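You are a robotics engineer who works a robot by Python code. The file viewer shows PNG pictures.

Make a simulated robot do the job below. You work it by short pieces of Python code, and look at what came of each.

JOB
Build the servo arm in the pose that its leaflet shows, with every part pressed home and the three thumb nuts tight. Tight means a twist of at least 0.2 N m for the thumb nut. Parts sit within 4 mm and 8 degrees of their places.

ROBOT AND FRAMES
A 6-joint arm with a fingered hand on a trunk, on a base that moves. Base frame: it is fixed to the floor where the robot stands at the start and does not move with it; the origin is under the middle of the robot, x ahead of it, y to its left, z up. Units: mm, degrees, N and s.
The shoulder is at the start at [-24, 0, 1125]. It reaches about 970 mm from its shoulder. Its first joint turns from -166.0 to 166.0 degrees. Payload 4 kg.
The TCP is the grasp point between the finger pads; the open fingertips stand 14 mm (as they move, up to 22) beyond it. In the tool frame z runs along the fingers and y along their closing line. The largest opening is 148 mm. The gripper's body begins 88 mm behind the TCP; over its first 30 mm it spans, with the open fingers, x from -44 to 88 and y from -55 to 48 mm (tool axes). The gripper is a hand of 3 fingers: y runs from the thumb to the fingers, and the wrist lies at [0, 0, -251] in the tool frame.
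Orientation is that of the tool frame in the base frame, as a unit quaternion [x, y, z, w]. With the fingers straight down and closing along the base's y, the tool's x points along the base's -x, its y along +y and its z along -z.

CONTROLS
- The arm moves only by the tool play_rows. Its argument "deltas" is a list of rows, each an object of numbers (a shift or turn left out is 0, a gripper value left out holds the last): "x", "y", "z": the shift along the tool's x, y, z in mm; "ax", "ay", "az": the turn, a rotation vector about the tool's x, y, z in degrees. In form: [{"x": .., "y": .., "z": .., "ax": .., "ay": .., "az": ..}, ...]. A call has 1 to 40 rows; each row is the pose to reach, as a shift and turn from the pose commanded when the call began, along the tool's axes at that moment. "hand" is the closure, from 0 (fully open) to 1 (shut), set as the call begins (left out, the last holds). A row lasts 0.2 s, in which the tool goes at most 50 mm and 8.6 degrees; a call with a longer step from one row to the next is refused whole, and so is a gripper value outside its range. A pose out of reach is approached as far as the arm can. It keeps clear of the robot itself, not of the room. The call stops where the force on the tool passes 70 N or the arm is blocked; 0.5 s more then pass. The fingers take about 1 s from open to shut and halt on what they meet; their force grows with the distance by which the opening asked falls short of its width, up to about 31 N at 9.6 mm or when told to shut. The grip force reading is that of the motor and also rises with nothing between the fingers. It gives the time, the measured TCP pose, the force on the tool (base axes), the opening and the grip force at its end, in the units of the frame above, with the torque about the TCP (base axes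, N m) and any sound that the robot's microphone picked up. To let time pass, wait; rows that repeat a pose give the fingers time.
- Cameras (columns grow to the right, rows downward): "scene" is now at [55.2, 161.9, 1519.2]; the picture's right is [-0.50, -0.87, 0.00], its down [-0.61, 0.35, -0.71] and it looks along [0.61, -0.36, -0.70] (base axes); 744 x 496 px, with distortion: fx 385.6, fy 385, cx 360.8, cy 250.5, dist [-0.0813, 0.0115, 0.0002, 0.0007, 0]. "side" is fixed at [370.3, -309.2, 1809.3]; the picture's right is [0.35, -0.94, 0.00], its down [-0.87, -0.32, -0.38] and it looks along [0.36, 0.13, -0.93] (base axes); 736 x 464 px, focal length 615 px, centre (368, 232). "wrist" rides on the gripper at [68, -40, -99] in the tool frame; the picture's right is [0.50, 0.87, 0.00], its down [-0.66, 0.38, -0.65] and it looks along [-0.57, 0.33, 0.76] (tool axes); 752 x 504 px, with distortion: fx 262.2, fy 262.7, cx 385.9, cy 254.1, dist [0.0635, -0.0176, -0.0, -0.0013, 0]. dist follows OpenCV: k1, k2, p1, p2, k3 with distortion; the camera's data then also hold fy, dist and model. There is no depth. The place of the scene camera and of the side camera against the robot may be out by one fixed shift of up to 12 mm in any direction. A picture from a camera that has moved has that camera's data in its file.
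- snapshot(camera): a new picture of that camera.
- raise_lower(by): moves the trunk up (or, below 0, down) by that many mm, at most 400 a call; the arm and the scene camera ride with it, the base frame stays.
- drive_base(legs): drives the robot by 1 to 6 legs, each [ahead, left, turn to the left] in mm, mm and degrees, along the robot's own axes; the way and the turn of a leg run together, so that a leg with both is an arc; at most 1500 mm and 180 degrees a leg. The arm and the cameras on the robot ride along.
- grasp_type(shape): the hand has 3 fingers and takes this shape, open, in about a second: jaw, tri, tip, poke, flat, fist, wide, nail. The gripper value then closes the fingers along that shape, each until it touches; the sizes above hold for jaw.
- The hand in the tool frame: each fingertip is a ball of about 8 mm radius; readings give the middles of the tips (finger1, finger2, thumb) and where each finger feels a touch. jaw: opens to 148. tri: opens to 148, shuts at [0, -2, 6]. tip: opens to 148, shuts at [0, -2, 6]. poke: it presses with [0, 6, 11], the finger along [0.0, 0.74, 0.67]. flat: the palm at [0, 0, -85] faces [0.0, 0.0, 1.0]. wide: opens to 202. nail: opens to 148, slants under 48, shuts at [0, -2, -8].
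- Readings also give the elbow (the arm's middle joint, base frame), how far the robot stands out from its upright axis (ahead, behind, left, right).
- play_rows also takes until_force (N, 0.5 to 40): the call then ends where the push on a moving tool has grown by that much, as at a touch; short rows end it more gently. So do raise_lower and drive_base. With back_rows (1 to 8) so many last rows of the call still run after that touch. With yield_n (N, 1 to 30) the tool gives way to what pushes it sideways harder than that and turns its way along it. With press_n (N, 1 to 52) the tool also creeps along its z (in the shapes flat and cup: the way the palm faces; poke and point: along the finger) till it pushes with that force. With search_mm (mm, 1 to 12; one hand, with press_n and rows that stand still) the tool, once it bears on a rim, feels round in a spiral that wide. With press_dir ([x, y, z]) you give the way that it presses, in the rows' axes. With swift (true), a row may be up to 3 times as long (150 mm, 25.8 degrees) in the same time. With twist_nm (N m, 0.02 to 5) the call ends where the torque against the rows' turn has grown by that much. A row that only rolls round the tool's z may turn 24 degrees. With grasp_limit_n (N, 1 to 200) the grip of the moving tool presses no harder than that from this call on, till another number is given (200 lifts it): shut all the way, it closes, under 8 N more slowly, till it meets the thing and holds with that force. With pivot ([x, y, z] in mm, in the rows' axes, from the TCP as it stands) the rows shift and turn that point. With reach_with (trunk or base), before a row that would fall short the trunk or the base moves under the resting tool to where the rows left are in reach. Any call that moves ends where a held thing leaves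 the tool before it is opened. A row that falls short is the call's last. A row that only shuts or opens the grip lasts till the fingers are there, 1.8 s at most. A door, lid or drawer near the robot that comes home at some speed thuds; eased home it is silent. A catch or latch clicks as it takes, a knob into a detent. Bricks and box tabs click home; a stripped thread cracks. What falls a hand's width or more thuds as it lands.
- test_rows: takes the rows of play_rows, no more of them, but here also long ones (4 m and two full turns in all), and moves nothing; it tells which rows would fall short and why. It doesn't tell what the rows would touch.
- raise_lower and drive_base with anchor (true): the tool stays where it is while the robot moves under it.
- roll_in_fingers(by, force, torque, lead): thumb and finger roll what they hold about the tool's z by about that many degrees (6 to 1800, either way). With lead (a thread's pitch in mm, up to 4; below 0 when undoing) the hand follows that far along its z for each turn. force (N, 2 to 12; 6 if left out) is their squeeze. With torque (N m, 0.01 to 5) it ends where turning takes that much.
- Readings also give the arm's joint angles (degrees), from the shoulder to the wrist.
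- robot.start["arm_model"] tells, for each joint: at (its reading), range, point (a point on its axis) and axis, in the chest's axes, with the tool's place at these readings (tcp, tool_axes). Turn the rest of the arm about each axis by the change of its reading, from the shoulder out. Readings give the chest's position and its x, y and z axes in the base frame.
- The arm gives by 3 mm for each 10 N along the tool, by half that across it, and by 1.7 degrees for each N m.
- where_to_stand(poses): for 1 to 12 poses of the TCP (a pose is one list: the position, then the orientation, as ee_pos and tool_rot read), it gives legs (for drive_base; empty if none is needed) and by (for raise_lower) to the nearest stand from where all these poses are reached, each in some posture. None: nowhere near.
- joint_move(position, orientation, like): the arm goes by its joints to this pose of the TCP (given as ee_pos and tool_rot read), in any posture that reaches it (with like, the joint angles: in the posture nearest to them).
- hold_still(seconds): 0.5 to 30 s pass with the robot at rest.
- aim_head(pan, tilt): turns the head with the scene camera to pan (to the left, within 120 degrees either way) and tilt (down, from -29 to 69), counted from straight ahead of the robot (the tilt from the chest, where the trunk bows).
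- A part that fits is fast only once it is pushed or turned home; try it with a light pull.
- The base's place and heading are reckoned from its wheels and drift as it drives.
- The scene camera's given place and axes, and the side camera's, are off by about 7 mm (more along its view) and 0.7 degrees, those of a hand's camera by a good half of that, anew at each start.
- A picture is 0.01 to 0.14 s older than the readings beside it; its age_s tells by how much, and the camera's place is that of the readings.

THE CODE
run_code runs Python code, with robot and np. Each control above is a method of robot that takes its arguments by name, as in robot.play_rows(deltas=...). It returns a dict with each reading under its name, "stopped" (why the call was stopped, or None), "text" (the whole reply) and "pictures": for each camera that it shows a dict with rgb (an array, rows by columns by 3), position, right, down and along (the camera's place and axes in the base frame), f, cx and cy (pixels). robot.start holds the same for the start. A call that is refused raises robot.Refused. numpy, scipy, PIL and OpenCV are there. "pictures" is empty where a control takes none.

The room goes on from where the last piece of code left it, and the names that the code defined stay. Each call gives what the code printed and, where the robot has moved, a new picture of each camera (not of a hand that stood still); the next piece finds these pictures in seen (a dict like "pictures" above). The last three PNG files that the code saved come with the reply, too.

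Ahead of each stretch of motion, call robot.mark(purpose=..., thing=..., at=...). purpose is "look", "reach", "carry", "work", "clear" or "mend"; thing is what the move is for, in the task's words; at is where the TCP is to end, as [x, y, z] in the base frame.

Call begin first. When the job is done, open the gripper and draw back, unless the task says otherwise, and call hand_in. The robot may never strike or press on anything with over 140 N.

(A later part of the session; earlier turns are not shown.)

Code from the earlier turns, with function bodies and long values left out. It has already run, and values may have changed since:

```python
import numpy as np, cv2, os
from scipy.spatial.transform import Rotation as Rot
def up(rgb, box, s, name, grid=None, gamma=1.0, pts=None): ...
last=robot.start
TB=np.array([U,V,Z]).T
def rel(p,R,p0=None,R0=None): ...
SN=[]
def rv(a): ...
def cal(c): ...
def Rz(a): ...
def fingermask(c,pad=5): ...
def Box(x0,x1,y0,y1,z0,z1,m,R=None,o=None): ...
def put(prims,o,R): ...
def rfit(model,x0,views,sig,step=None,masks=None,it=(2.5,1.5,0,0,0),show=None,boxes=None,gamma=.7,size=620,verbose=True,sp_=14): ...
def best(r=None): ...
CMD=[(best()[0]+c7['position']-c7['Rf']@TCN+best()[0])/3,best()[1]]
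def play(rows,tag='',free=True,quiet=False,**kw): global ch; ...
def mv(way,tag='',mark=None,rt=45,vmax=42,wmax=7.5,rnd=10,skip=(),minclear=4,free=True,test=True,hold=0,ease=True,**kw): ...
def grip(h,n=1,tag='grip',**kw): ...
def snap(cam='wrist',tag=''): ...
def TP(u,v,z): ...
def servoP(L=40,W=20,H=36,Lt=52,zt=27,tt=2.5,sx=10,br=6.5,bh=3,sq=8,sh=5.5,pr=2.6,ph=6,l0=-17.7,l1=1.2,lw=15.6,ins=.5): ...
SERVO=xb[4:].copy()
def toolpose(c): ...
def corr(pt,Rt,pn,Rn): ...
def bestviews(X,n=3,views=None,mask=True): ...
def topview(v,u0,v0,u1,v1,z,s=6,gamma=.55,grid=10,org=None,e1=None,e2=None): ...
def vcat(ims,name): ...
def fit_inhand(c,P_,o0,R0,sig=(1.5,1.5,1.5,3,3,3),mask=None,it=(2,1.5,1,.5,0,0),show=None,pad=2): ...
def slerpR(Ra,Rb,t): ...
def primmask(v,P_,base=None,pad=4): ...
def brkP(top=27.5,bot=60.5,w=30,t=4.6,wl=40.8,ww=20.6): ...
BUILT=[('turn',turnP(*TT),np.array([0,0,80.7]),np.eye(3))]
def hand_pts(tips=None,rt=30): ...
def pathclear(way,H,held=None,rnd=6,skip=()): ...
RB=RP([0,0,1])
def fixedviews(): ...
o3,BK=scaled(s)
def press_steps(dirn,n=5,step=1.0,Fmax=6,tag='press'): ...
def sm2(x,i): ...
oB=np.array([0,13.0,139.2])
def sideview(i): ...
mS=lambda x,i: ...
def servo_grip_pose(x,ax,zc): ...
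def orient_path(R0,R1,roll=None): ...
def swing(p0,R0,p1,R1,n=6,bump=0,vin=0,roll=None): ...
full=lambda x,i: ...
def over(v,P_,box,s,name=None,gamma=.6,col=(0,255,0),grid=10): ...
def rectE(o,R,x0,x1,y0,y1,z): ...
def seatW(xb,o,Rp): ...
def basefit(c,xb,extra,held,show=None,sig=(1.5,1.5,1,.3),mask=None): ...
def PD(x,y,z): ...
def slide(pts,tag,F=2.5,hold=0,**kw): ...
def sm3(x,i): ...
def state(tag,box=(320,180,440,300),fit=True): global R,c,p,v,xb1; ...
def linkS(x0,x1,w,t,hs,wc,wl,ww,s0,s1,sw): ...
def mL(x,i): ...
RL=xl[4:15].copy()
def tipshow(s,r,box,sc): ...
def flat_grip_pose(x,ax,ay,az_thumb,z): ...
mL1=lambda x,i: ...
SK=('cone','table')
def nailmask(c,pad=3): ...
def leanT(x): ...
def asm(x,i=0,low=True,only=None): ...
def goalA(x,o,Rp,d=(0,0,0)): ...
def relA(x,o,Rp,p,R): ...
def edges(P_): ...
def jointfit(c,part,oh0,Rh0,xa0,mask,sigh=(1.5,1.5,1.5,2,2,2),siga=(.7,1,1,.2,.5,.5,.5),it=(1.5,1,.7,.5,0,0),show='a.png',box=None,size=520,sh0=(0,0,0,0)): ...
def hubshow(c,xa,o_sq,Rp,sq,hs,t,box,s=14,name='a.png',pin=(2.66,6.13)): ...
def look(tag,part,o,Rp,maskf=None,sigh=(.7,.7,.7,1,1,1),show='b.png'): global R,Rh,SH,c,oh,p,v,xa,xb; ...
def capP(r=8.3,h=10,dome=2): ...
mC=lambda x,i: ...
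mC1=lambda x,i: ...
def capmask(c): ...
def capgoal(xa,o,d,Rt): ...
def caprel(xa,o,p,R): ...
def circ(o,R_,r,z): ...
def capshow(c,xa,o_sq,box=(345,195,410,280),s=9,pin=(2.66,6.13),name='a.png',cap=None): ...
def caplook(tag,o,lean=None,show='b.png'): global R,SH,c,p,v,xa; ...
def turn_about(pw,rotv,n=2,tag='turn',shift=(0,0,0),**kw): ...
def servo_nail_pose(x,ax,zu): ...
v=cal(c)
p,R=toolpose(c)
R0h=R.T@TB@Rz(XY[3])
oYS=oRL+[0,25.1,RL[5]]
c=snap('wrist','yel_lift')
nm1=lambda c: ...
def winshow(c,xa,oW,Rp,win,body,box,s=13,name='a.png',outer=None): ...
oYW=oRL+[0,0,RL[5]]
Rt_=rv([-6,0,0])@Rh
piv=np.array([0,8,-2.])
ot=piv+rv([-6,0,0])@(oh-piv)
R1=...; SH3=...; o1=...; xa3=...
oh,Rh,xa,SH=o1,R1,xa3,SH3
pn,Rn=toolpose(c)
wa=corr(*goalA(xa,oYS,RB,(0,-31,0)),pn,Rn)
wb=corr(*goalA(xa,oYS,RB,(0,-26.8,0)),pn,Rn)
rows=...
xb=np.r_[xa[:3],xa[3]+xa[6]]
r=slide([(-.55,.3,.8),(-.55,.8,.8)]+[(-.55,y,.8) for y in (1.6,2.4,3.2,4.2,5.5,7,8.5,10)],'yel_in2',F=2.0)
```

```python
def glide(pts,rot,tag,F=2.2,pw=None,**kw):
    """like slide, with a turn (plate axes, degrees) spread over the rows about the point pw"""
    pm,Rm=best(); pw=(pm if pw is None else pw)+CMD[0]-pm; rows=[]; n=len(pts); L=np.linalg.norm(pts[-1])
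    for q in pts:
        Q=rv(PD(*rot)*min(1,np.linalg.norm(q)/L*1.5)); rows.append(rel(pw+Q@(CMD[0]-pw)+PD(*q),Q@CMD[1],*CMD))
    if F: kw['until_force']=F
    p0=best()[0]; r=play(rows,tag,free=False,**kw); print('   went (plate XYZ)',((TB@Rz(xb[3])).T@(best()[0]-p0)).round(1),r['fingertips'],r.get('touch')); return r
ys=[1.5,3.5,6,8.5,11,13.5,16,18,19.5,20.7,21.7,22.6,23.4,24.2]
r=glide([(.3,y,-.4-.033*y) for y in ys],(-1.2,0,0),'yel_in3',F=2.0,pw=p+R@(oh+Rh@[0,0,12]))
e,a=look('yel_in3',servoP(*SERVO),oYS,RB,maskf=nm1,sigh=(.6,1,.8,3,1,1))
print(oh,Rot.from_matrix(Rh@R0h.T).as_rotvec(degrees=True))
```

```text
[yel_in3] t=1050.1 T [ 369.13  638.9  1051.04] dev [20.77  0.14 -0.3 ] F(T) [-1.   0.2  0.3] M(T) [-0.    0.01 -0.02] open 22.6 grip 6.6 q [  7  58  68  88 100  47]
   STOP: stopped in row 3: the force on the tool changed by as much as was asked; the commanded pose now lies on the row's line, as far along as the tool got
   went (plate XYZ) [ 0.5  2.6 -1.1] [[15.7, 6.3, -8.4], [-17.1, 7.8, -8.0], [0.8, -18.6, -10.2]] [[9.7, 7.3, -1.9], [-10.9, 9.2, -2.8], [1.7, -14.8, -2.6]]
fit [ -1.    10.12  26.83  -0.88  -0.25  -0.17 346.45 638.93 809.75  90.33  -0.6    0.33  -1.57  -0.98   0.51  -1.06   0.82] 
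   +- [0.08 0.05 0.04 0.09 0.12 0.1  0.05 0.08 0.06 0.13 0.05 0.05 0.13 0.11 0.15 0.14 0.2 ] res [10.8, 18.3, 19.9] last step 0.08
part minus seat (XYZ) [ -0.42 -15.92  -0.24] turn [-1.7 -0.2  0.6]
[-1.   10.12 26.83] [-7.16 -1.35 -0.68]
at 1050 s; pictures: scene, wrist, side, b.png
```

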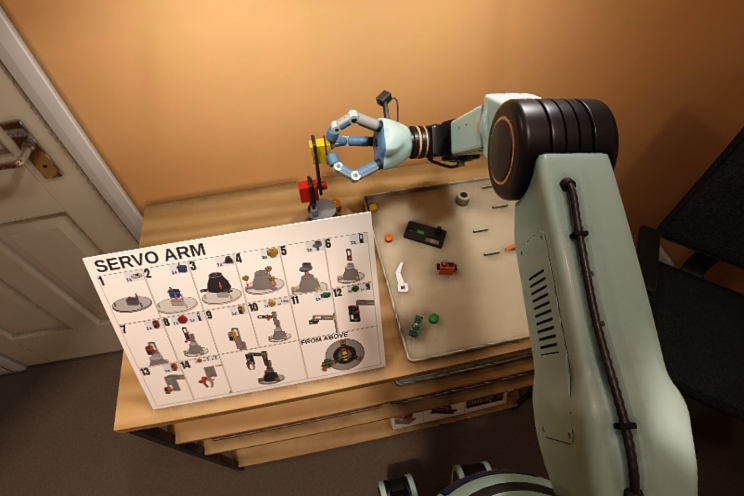

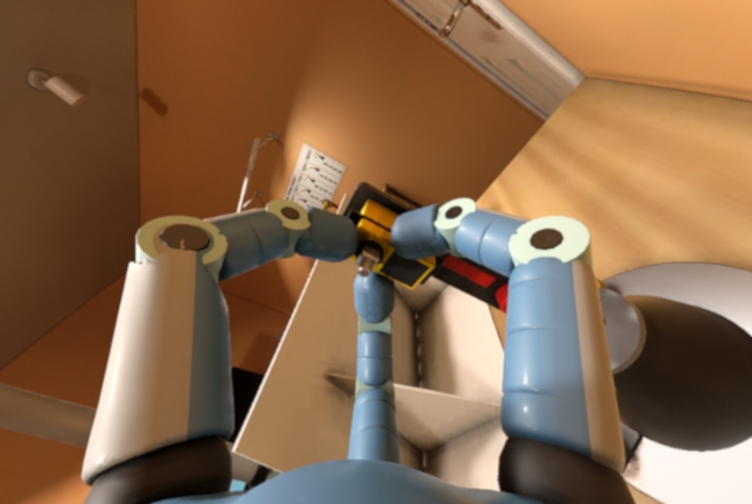

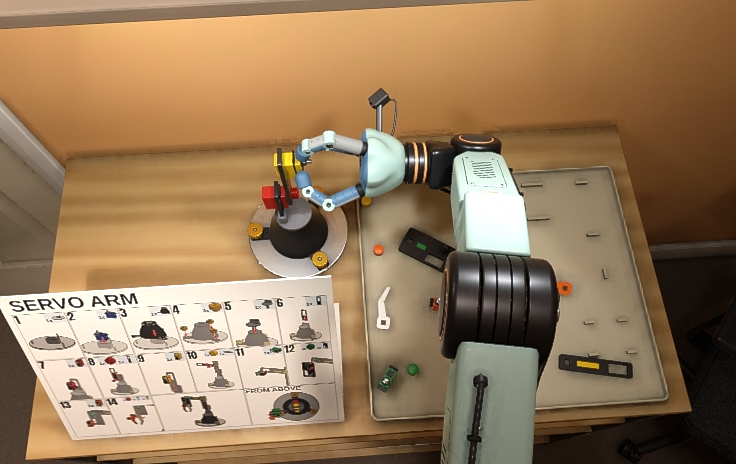

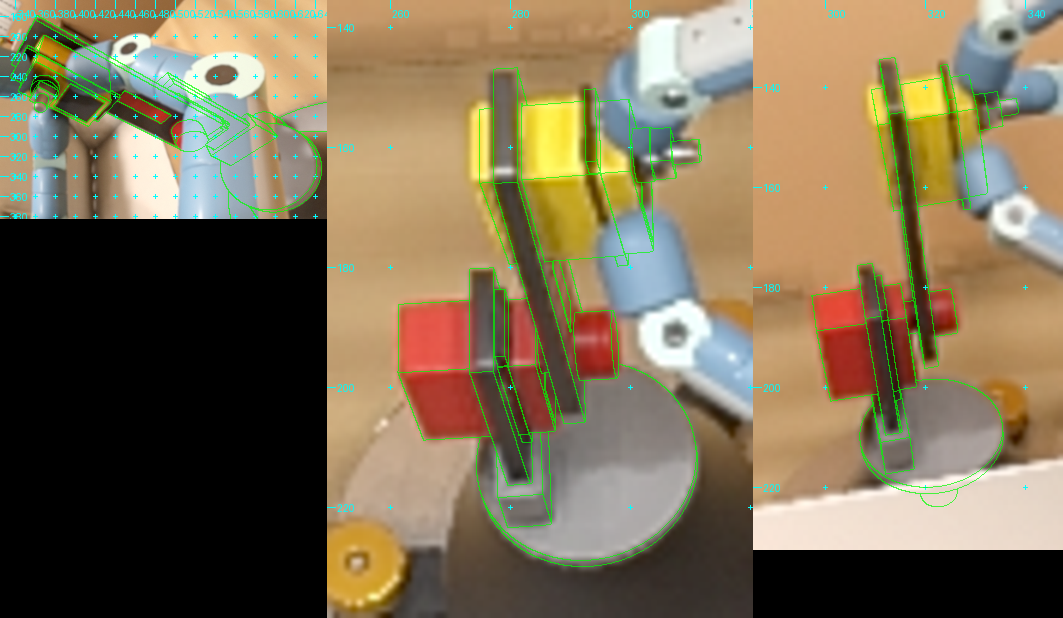

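```python
ys=[2,5,8,11,13.5,15.5,17,18.3,19.5,20.5,21.3]
r=glide([(.2,y,.1) for y in ys],(-.5,0,0),'yel_in4',F=3.0,pw=p+R@(oh+Rh@[0,0,22]))
x0=xa.copy(); xa[4]=-2.6
e,a=look('yel_in4',servoP(*SERVO),oYS,RB,maskf=nm1,sigh=(.6,1,.8,3,1,1))
print(oh,Rot.from_matrix(Rh@R0h.T).as_rotvec(degrees=True))
```

```text
[yel_in4] t=1052.6 T [ 349.14  638.52 1051.46] dev [ 1.07 -0.42  0.33] F(T) [1.3 0.1 0.6] M(T) [ 0.01  0.05 -0.03] open 22.6 grip 6.4 q [ 5 58 69 89 98 46]
   went (plate XYZ) [-0.3 20.   0.4] [[15.7, 6.3, -8.4], [-17.1, 7.8, -8.0], [0.8, -18.6, -10.2]] [[9.6, 8.0, -1.4], [-11.6, 8.7, -1.7], [3.9, -14.4, -3.0]]
fit [ -0.31  10.24  26.58  -0.36   0.52  -0.36 346.59 638.53 809.57  89.86  -2.93   0.17  -1.76  -1.17   0.27  -0.86   0.52] 
   +- [0.06 0.05 0.04 0.1  0.1  0.1  0.05 0.05 0.06 0.08 0.05 0.04 0.11 0.14 0.17 0.16 0.22] res [9.9, 23.6, 21.1] last step 0.12
part minus seat (XYZ) [ 0.4  -1.67  0.05] turn [-0.4 -0.7  0.8]
[-0.31 10.24 26.58] [-7.52 -0.81 -1.  ]
at 1053 s; pictures: scene, wrist, side, b.png
```

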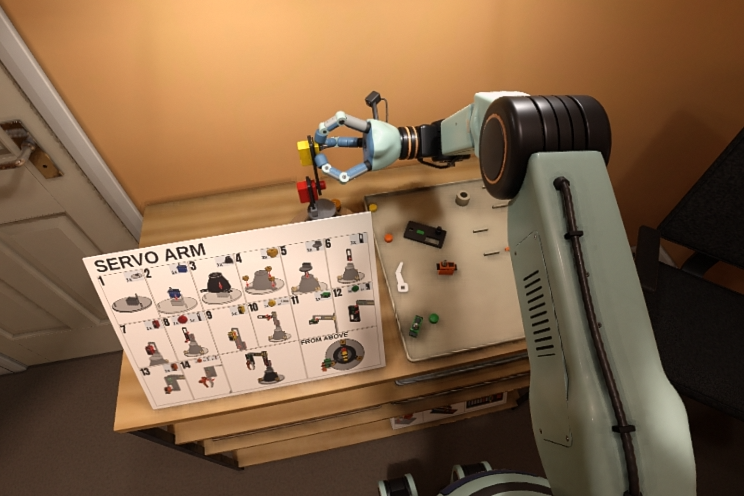

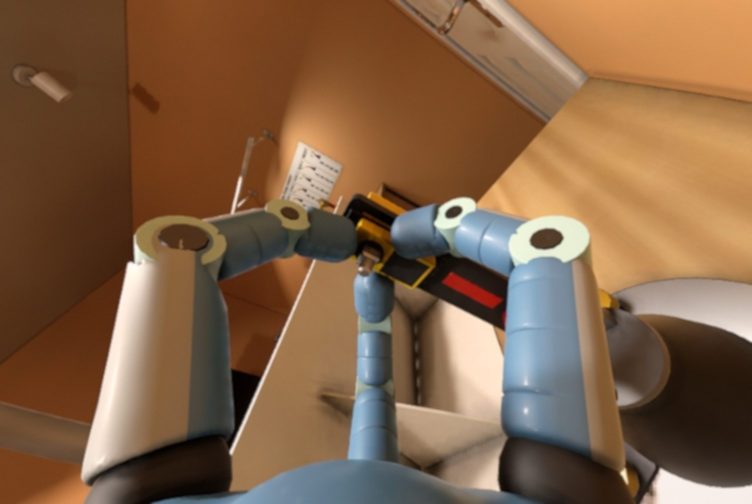

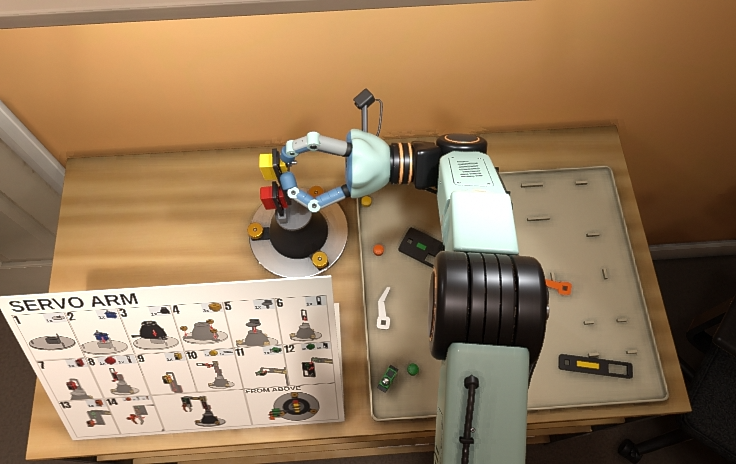

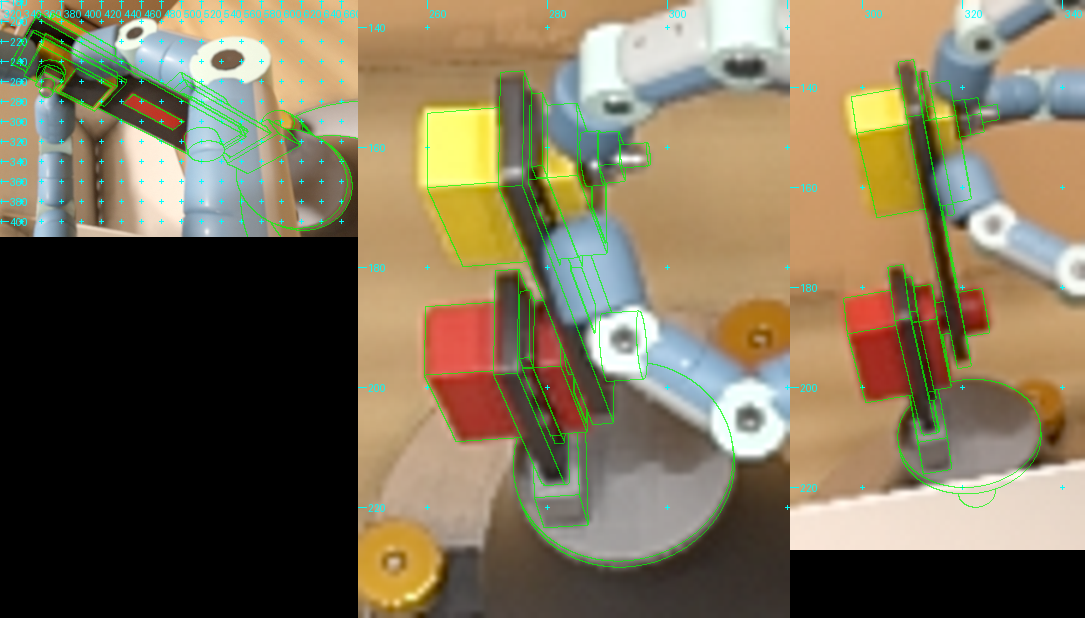

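```python
robot.mark(purpose='work',thing='yellow servo',at=[float(x) for x in best()[0]+PD(0,3,0)])
r=press_steps(PD(0,1,0),n=6,step=1.0,Fmax=3.4,tag='yel_press'); print(r['fingertips'],r.get('touch'))
e,a=look('yel_press',servoP(*SERVO),oYS,RB,maskf=nm1,sigh=(.6,1,.8,3,1,1))
print(oh,Rot.from_matrix(Rh@R0h.T).as_rotvec(degrees=True))
```

```text
went 0.5 F 0.9 [ 0.9 -0.7  0.3]  
went 2.5 F 2.3 [ 2.3 -0.4  0.2]  
went 1.9 F 1.0 [ 1.   0.3 -0.2]  
went 3.1 F 1.8 [ 1.8  0.1 -0.1]  
went 3.4 F 2.0 [2.  0.4 0.5]  
went 4.1 F 3.5 [ 3.5 -0.2  2.7] snap 
[[15.7, 6.3, -8.4], [-17.2, 7.1, -9.0], [0.8, -18.6, -10.2]] [[10.1, 8.0, -1.6], [-9.8, 8.6, -3.0], [3.6, -13.9, -3.1]]
fit [ -1.34  11.14  26.5   -1.74  -1.56   0.36 346.48 638.78 809.65  89.69  -4.18   0.4   -3.06  -1.46   0.92  -1.43   1.02] 
   +- [0.06 0.05 0.05 0.09 0.11 0.09 0.04 0.04 0.06 0.08 0.05 0.04 0.09 0.15 0.18 0.16 0.22] res [9.6, 24.4, 21.5] last step 0.2
part minus seat (XYZ) [-1.03 -0.44  0.6 ] turn [-0.8 -0.9  3.8]
[-1.34 11.14 26.5 ] [-9.25 -2.4  -0.73]
at 1055 s; pictures: scene, wrist, side, b.png
```

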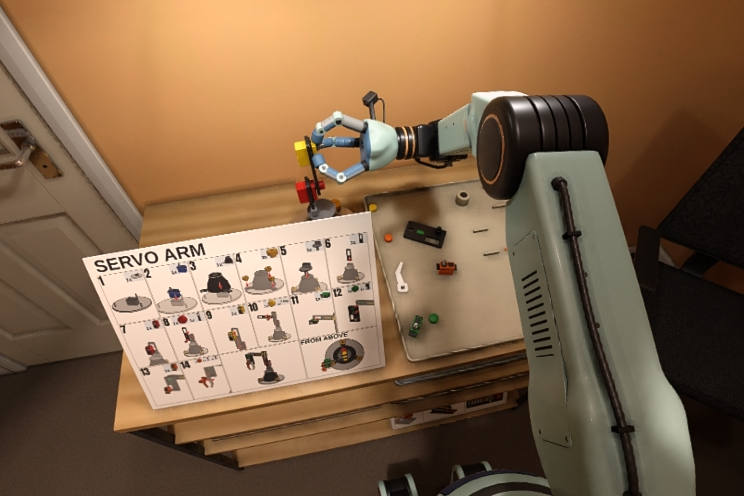

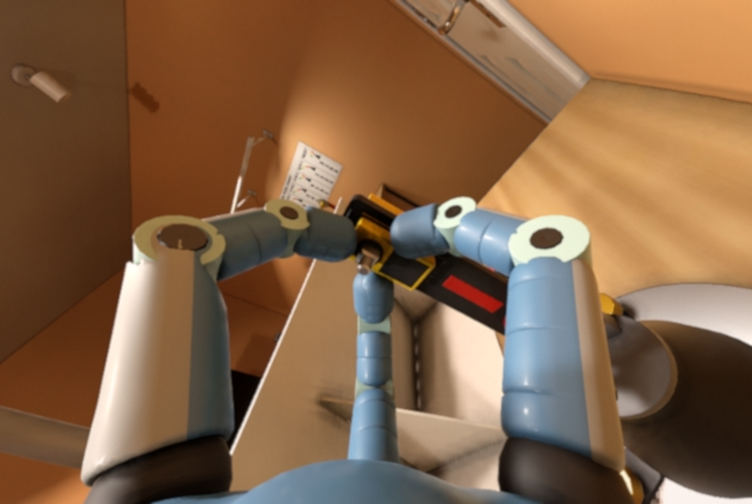

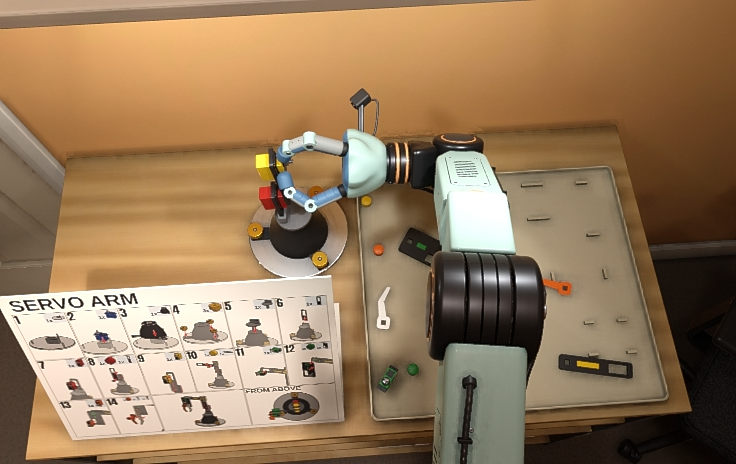

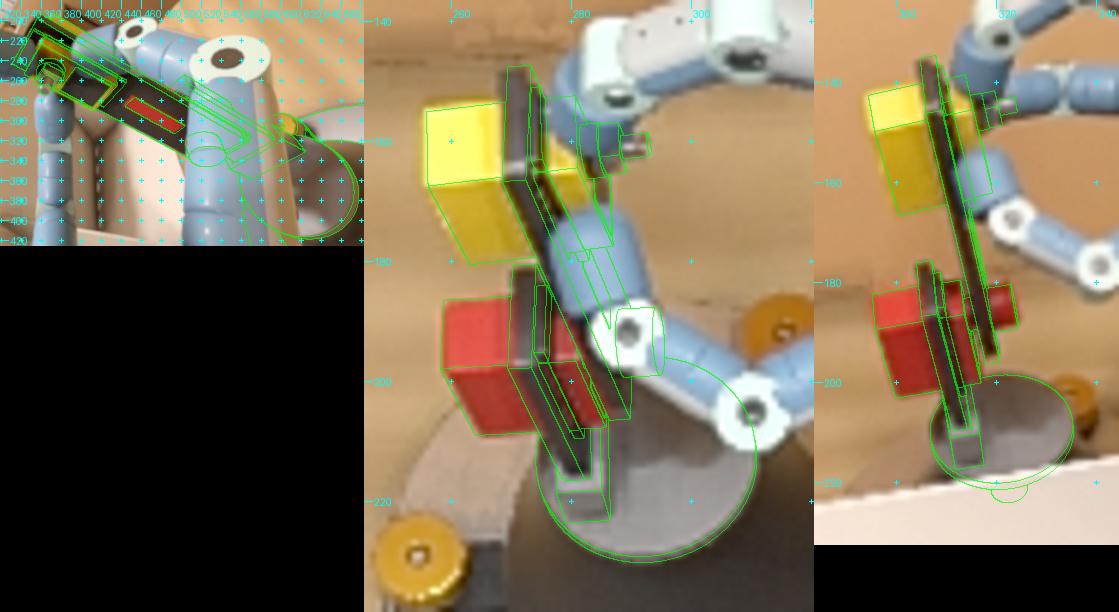

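```python
BUILT.append(('yel',servoP(*SERVO),oYS,RB))
robot.mark(purpose='clear',thing='yellow servo',at=[float(x) for x in best()[0]+PD(0,-50,0)])
r=glide([(0,-2,0),(0,-4.5,0),(0,-7,-.2),(0,-9,-.3)],(2,0,0),'yel_ease',F=0)
r=slide([(0,0,0),(0,-1,0),(0,-4,0),(0,-12,0),(0,-25,0),(0,-38,0),(0,-42,0)],'yel_off',F=0,hand=.72)
def asmlook(tag,lean=-.3,show='b.png',maskf=None):
    global c,v,p,R,xa,SH,xb
    c=snap('wrist',tag); v=cal(c); p,R=toolpose(c); x0=xa.copy()
    if lean is not None: x0[4]=lean; x0[6]=-.7; x0[3]=90.6
    _,_,xa,SH=jointfit(c,None,oh,Rh,x0,(maskf or nm1)(c),siga=(1,1,1,.3,2,1,1),it=(2.5,2,1.5,1,.5,0,0),sh0=SH,size=640,show=show); xb=np.r_[xa[:3],xa[3]+xa[6]]
asmlook('asm9')
```

```text
[yel_ease] t=1056.5 T [ 352.04  638.29 1050.87] dev [ 0.97 -0.61  0.04] F(T) [-0.   0.2  0.8] M(T) [ 0.01 -0.04  0.07] open 22.5 grip 8.9 q [  5  59  68  90 100  46]
   went (plate XYZ) [-0.6 -7.  -1.5] [[15.7, 6.3, -8.4], [-17.2, 9.3, -9.0], [0.8, -18.6, -10.2]] [[10.0, 8.0, -1.8], [-10.3, 9.5, -2.7], [4.3, -13.8, -2.5]]
[yel_off] t=1059.0 T [ 393.6   638.15 1050.55] dev [ 0.53 -0.52 -0.28] F(T) [-0.1 -0.3  0.4] M(T) [ 0.02 -0.03  0.  ] open 40.8 grip 0.0 q [  9  60  66  88 102  48]
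   went (plate XYZ) [  0.1 -41.6  -0.3]
fit [ -1.34  11.14  26.5    0.     0.     0.   346.35 639.59 809.51  90.41   0.92  -0.54  -0.43  -0.81   0.08  -0.84  -0.03] 
   +- [0.   0.   0.   0.   0.   0.   0.06 0.06 0.04 0.11 0.04 0.03 0.11 0.11 0.13 0.13 0.17] res [15.5, 16.8, 18.3] last step 0.1
at 1059 s; pictures: scene, wrist, side, b.png
```

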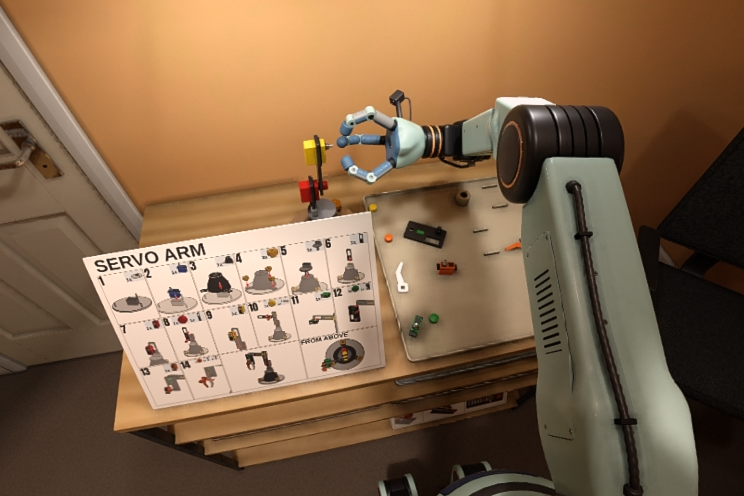

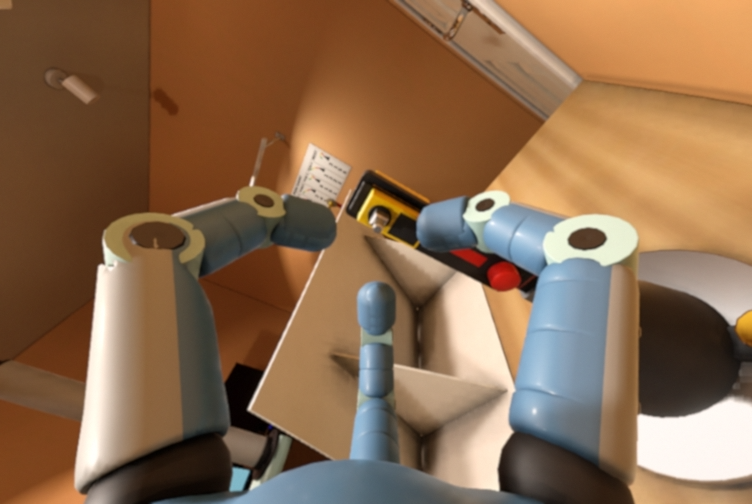

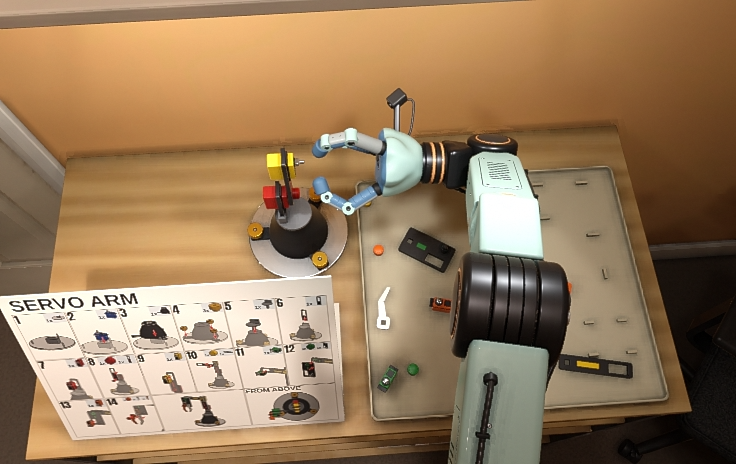

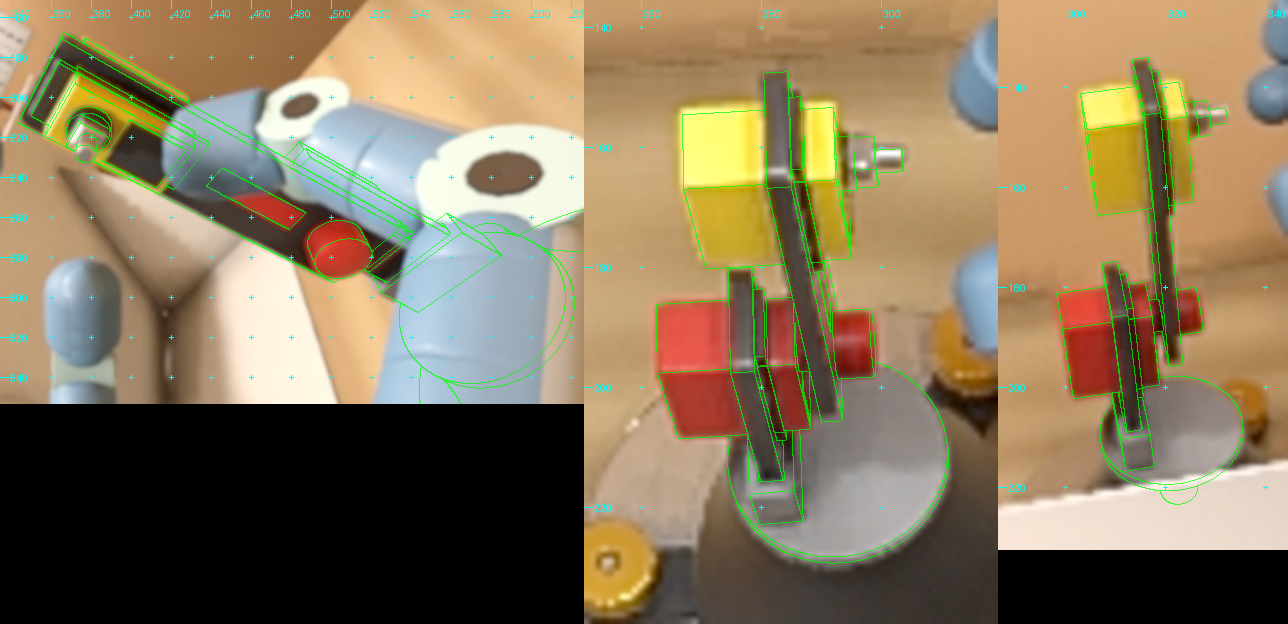

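```python
def f2(x,i): return asm(x[:7],only=('turn',))+put(put(brkP(*BK),leanT(x)[0]+leanT(x)[1]@oB,leanT(x)[1]@RB),TB@Rz(x[3])@x[7:10],np.eye(3))
ims=[]
for i in (168,171,172,175,[s['id'] for s in SN if s['tag']=='now'][0]):
    s=SN[i]; print(i,s['tag'],end=' ')
    x=rfit(f2,np.r_[347,638.7,809.7,90.3,0,0,0,0,0,0],[cal(s)],[1.5,1.5,1,.3,2,2,2,.3,.3,2],step=[.25]*3+[.3]*4+[.25]*3,masks=[fingermask(s,2)],it=(2,1.5,1,.5,0,0),show='t%d.png'%i if i==175 else None,size=800)
```

```text
168 brk_top fit [347.33 638.84 810.19  90.4   -0.42   0.17  -1.63   0.21   0.23  -0.42] 
   +- [0.02 0.02 0.04 0.03 0.08 0.05 0.08 0.05 0.07 0.04] res [9.6] last step 0.09
171 press fit [347.34 638.32 810.23  90.47   0.09  -0.04  -1.46   0.08  -0.36  -0.58] 
   +- [0.02 0.02 0.03 0.03 0.08 0.06 0.08 0.05 0.07 0.04] res [9.4] last step 0.07
172 press fit [347.31 638.09 809.78  90.6    0.53  -0.19  -1.62   0.2   -0.17  -0.59] 
   +- [0.03 0.03 0.04 0.03 0.08 0.06 0.07 0.05 0.07 0.05] res [10.7] last step 0.05
175 press fit [347.61 638.   809.3   90.27  -0.59   0.4   -2.13   0.1   -0.16  -0.55] 
   +- [0.03 0.01 0.04 0.03 0.09 0.06 0.08 0.05 0.08 0.05] res [9.6] last step 0.16
178 now fit [347.61 638.   809.3   90.27  -0.51   0.34  -2.1    0.13  -0.12  -0.53] 
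   +- [0.03 0.01 0.04 0.03 0.09 0.06 0.08 0.05 0.08 0.05] res [9.6] last step 0.16
at 1059 s; pictures: t175.png
```

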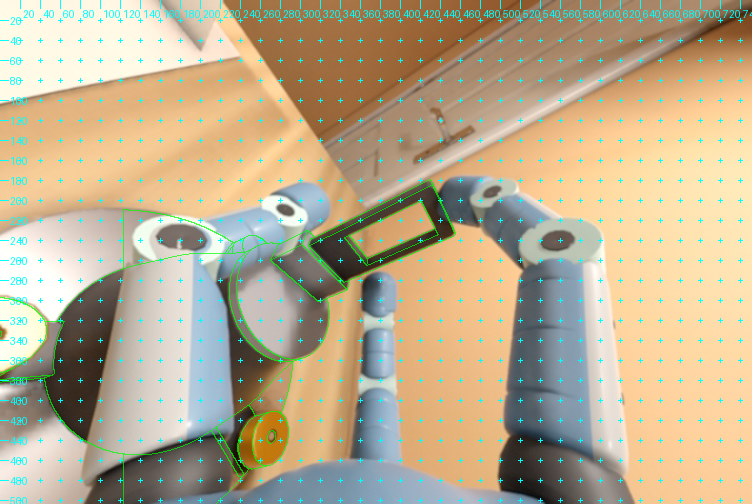

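```python
WV=[s for s in SN if s['cam']=='wrist' and 'pf' in s]
print(bestviews(TP(790,372,811),6),bestviews(TP(850,360,811),6))
ids=[s['id'] for s in WV if s['tag'] in('to_yel','yel_lift')]; print(ids)
sv,cv_=fixedviews()
vcat([topview(sv,730,310,910,430,811.5,6)]+[topview(cal(SN[i]),730,310,910,430,811.5,6) for i in ids[:1]],'a.png')
```

```text
[(np.float64(173.4101182814746), 34, 163, np.float64(0.91), [271.0, 112.0]), (np.float64(177.0158178669354), 35, 167, np.float64(0.92), [273.0, 108.0]), (np.float64(505.6548695928515), 228, 253, np.float64(0.37), [611.0, 359.0]), (np.float64(589.0900499280841), 113, 297, np.float64(0.38), [122.0, 345.0]), (np.float64(606.700060637998), 201, 277, np.float64(0.33), [611.0, 382.0]), (np.float64(1215.0718465141142), 151, 612, np.float64(0.38), [73.0, 335.0])] [(np.float64(237.1222657037546), 34, 196, np.float64(0.76), [179.0, 158.0]), (np.float64(238.90333282416591), 35, 199, np.float64(0.77), [182.0, 153.0]), (np.float64(488.75671824313196), 227, 286, np.float64(0.46), [677.0, 287.0]), (np.float64(495.47427025873395), 199, 298, np.float64(0.48), [650.0, 287.0]), (np.float64(508.4216501438514), 202, 290, np.float64(0.45), [667.0, 299.0]), (np.float64(508.4216501438514), 203, 290, np.float64(0.45), [667.0, 299.0])]
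[246, 249]
at 1059 s; pictures: a.png
```

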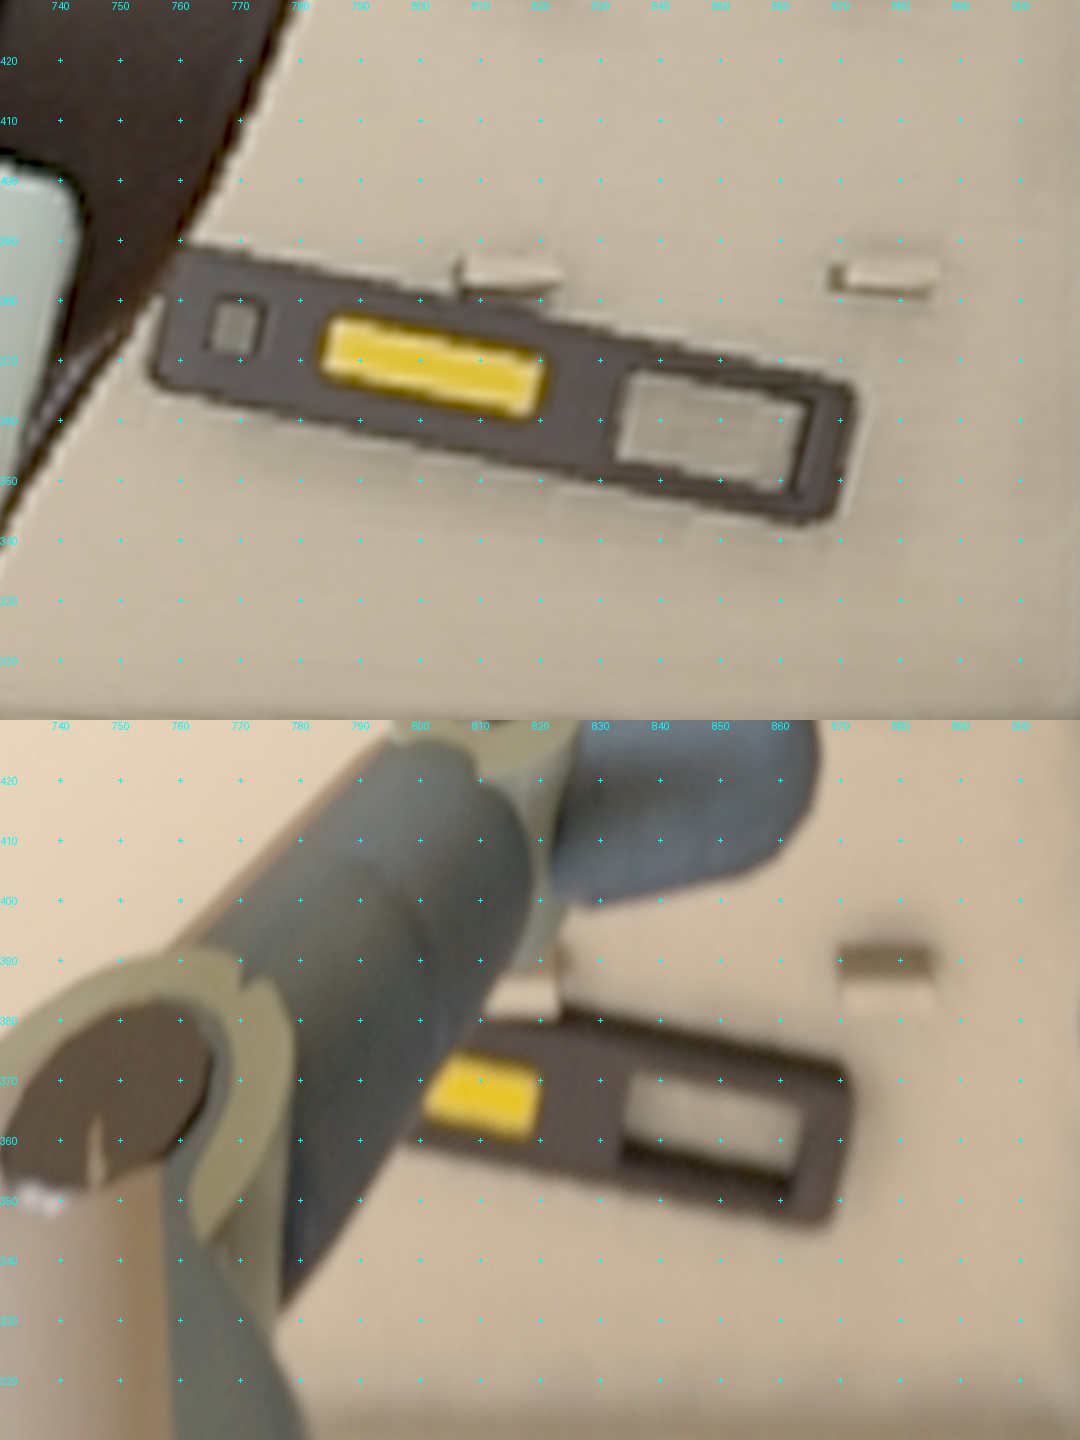

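```python
ids=(34,35,246,249)
vs=[cal(SN[i]) for i in ids]; ms=[fingermask(SN[i],5) for i in ids[:2]]+[nailmask(SN[i],3) for i in ids[2:]]
ms=[primmask(w,put([Box(806,824,381.5,388,805,815,'b')],np.zeros(3),TB),m_,2) for w,m_ in zip(vs,ms)]
x0=np.r_[770,376.3,811.3,-12,-13,104,24,5.5,8.8,81.3,30,15.3,15,51,8.5,np.zeros(8)]
xl=rfit(mL,x0,vs,[2,2,2,1]+[1.5]*11+[.7]*8,step=[.25,.25,.25,.3]+[.25]*19,masks=ms,show='a.png',size=500,it=(3,2.5,1.5,1,0,0))
```

```text
fit [769.8  376.6  811.26 -12.05 -12.03 103.93  24.8    5.12   8.48  81.1   30.18  15.63  16.09  50.69   8.34   0.45  -0.4    0.53  -0.24  -0.43   0.32
  -0.58   0.36] 
   +- [0.35 0.35 0.04 0.01 0.04 0.05 0.02 0.04 0.09 0.05 0.06 0.04 0.05 0.04 0.01 0.35 0.35 0.35 0.35 0.35 0.35 0.35 0.35] res [4.6, 4.8, 7.4, 5.1] last step 0.09
at 1059 s; pictures: a.png
```

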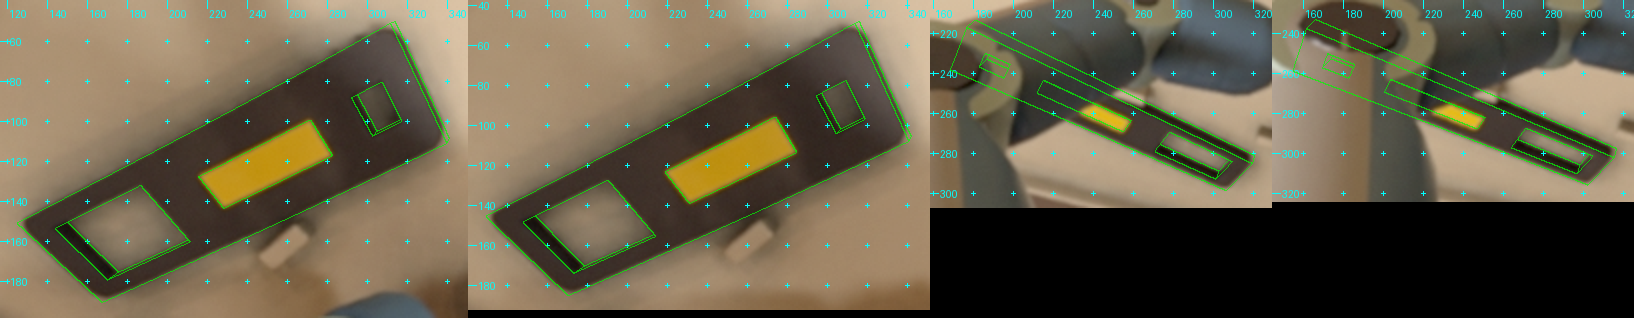

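```python
YL=xl[4:15].copy(); YL[3]=5.35; XL=xl[:4].copy()
pg,Rg=flat_grip_pose(XL,3.7,0,180,806)
robot.mark(purpose='reach',thing='yellow-stripe link',at=[float(x) for x in pg])
p0,R0=best()
way=[corr(*w,p0,R0) for w in swing(p0,R0,pg+[0,0,42],Rg,7,bump=25)]
qs=pathclear(way,hand_pts(last['fingertips']),rnd=10); print(np.round(qs)[::4])
r=mv(way,'to_ylink',rt=30,wmax=8,hold=1,hand=.745,skip=SK); print(r['fingertips'])
c=snap('wrist','to_ylink'); v=cal(c)
mL1=lambda x,i:put(linkS(*YL),TP(*x[:3]),TB@Rz(x[3]))
x1=rfit(mL1,XL,[v],[2,2,1,1],step=[.25,.25,.25,.3],masks=[nailmask(c,3)],show='a.png',it=(2.5,2,1.5,1,0,0))
```

```text
tilt 96 roll 9
hand [28, 35, 48, 65, 85, 106, 125, 145, 165, 185, 206, 221, 232, 244, 257, 270, 284, 298, 312, 328, 342, 357, 362]
floor [972, 989, 997, 994, 988, 982, 976, 969, 962, 954, 946, 938, 929, 921, 913, 904, 896, 887, 878, 869, 861, 852, 848]
rows 23 ikerr 0.0 maxdq 4.9 qend [ 33.  33.   0. 114.  10.  27.  57.] {'leaflet': (92, 24, 6), 'table': (34, 17, 22), 'wall': (114, 31, 0)}
[[ 10.  58.   0.  69.  85. 101.  47.]
 [ 14.  44.   0.  85.  67.  87.  44.]
 [ 19.  36.   0.  96.  51.  73.  45.]
 [ 23.  32.   0. 102.  39.  61.  46.]
 [ 27.  31.   0. 108.  28.  48.  48.]
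 [ 31.  32.   0. 112.  16.  33.  54.]]
[to_ylink] t=1062.7 T [774.78 377.98 848.52] dev [1.9  1.63 0.24] F(T) [0.6 0.8 0. ] M(T) [-0.01  0.   -0.01] open 37.2 grip 0.2 q [ 33  33 113  10  27  57]
[[23.0, 13.2, -7.8], [-23.1, 13.1, -7.9], [-0.1, -26.5, -8.5]]
fit [769.19 375.75 810.14 -12.03] 
   +- [0.04 0.04 0.07 0.04] res [5.7] last step 0.08
at 1063 s; pictures: scene, wrist, side, a.png
```

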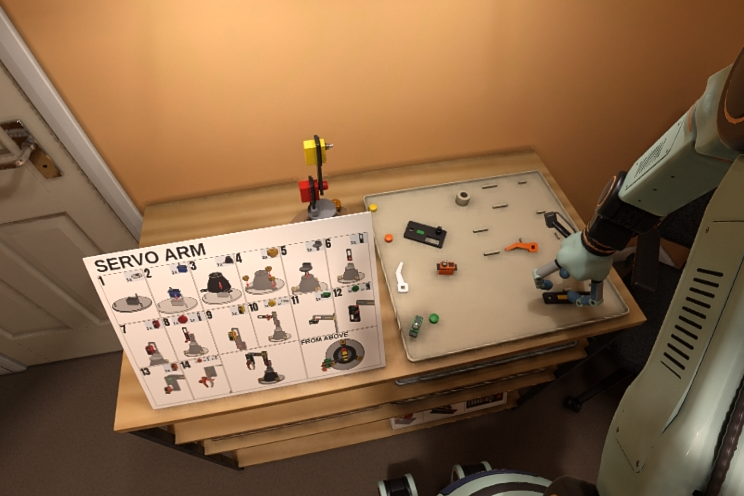

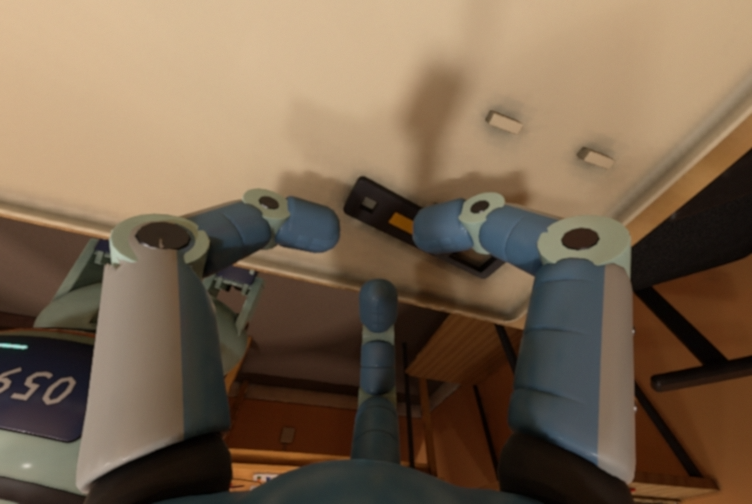

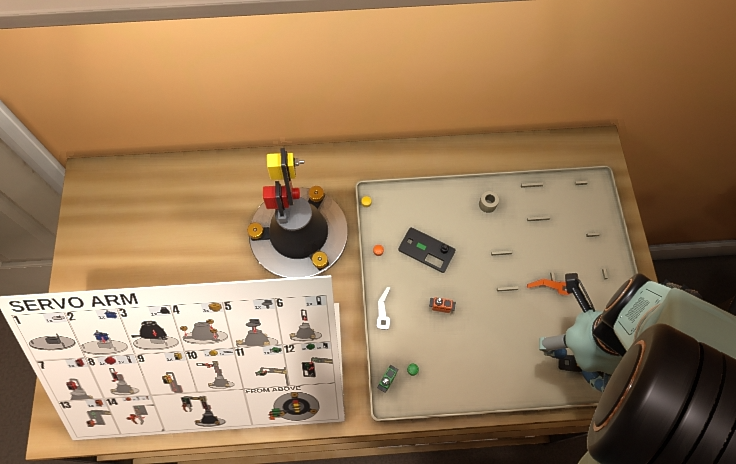

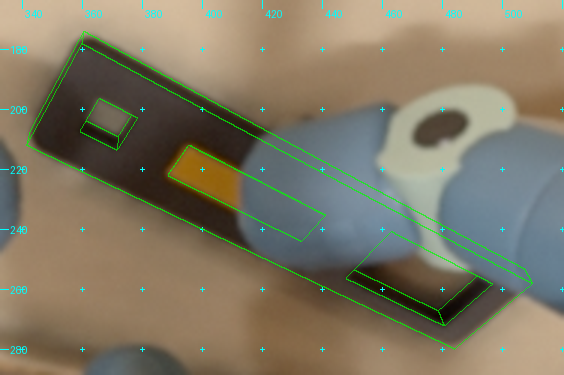

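```python
XL=np.array([769.4,376.0,810.6,-12.03]); pn,Rn=toolpose(c)
pg,Rg=flat_grip_pose(XL,3.7,0,180,807.0)
wa=corr(pg+[0,0,14],Rg,pn,Rn); wb=corr(pg,Rg,pn,Rn)
r=mv([wa,wb],'ylink_down',rt=27,vmax=14,rnd=0,skip=SK)
r=play([{'x':0.}]*3,'ylink_floor',free=False,press_n=3); print(r['fingertips'],r.get('touch'))
c=snap('wrist','ylink_floor'); p,R=toolpose(c)
o0=R.T@(TP(*XL[:3])-p); R0h=R.T@TB@Rz(XL[3])
oh,Rh=fit_inhand(c,linkS(*YL),o0,R0h,sig=(2,2,1.5,1,1,1),mask=nailmask(c),show='a.png'); print(o0,oh)
```

```text
[ylink_down] t=1063.9 T [774.53 375.92 807.62] dev [2.97 2.39 1.09] F(T) [-0.1  0.4 -0.2] M(T) [ 0.03 -0.   -0.02] open 37.2 grip 0.2 q [ 32  39 112  11  23  56]
[ylink_floor] t=1064.9 T [773.44 375.22 805.07] dev [ 0.99  0.97 -1.78] F(T) [0.5 0.1 0. ] M(T) [-0.03  0.01  0.  ] open 37.2 grip 0.2 q [ 32  39 112  11  23  56]
   meanF(T) [0.07 0.09 0.05]
[[23.0, 13.2, -7.8], [-23.1, 13.1, -7.9], [-0.1, -26.5, -8.5]] None
fit [-1.19 -3.84 -6.15 -0.09  0.66  0.08] 
   +- [0.07 0.06 0.09 0.09 0.17 0.08] res [5.8] last step 0.11
[-0.76 -4.71 -5.37] [-1.19 -3.84 -6.15]
at 1065 s; pictures: scene, wrist, side, a.png
```

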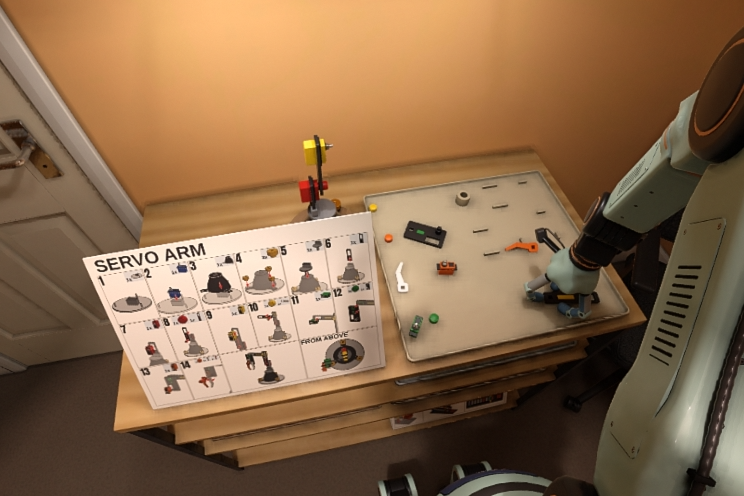

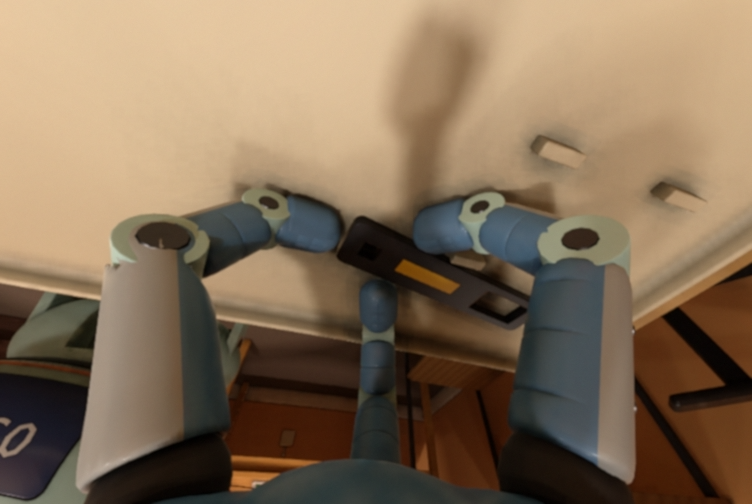

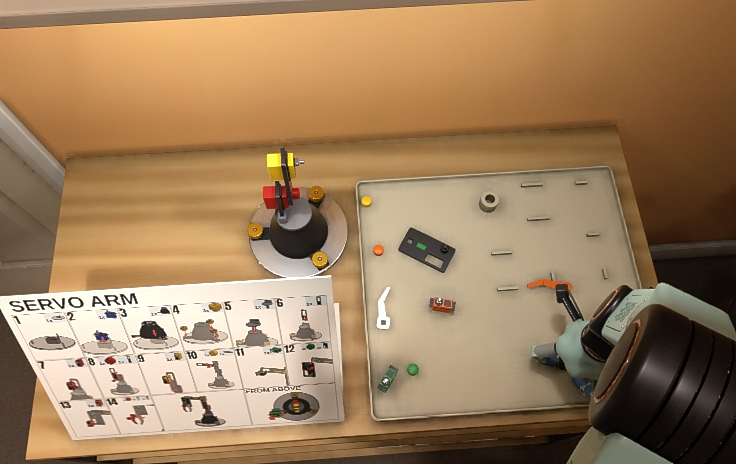

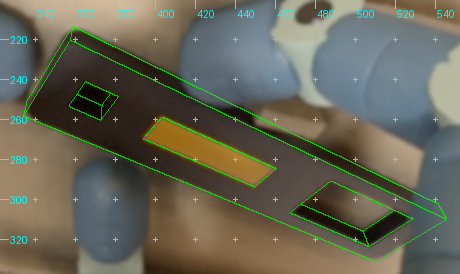

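```python
r=play([{'x':0.}]*2,'ylink_floor',free=False,press_n=3); print(r['fingertips'],r.get('touch'))
r=grip(.89,3,grasp_limit_n=6,press_n=3)
c=snap('wrist','ylink_grip')
oh,Rh=fit_inhand(c,linkS(*YL),oh+[0,0,-1.3],Rh,sig=(2,2,1.5,2,2,2),mask=nailmask(c),show='a.png'); print(oh,Rot.from_matrix(Rh@R0h.T).as_rotvec(degrees=True))
```

```text
[ylink_floor] t=1065.5 T [773.43 375.06 804.49] dev [-0.   -0.15 -0.56] F(T) [0.8 0.6 2.9] M(T) [ 0.01 -0.03  0.01] open 37.1 grip 0.1 q [ 32  39 112  11  22  56]
   meanF(T) [0.5  0.13 1.55]
[[23.0, 13.2, -7.8], [-23.1, 13.1, -7.9], [-0.1, -26.5, -8.5]] [[17.2, 11.8, -0.1], [-18.5, 12.0, 0.1], [0.3, -26.3, 0.7]]
[grip] t=1066.5 T [773.55 375.26 802.74] dev [ 0.2   0.22 -1.29] F(T) [0.1 1.3 3.3] M(T) [0.   0.01 0.  ] open 30.2 grip 5.9 q [ 32  39 112  11  22  56]
   meanF(T) [0.13 0.3  1.16]
   tips [[18.9, 11.6, -9.7], [-19.6, 11.2, -9.4], [-0.7, -21.0, -9.6]] touch [[13.2, 11.3, -3.4], [-13.5, 12.0, -3.1], [0.3, -15.8, -7.2]]
fit [-0.71 -2.51 -7.99  0.16  0.06  0.37] 
   +- [0.06 0.05 0.07 0.08 0.15 0.07] res [4.6] last step 0.03
[-0.71 -2.51 -7.99] [0.07 0.72 0.45]
at 1067 s; pictures: scene, wrist, side, a.png
```

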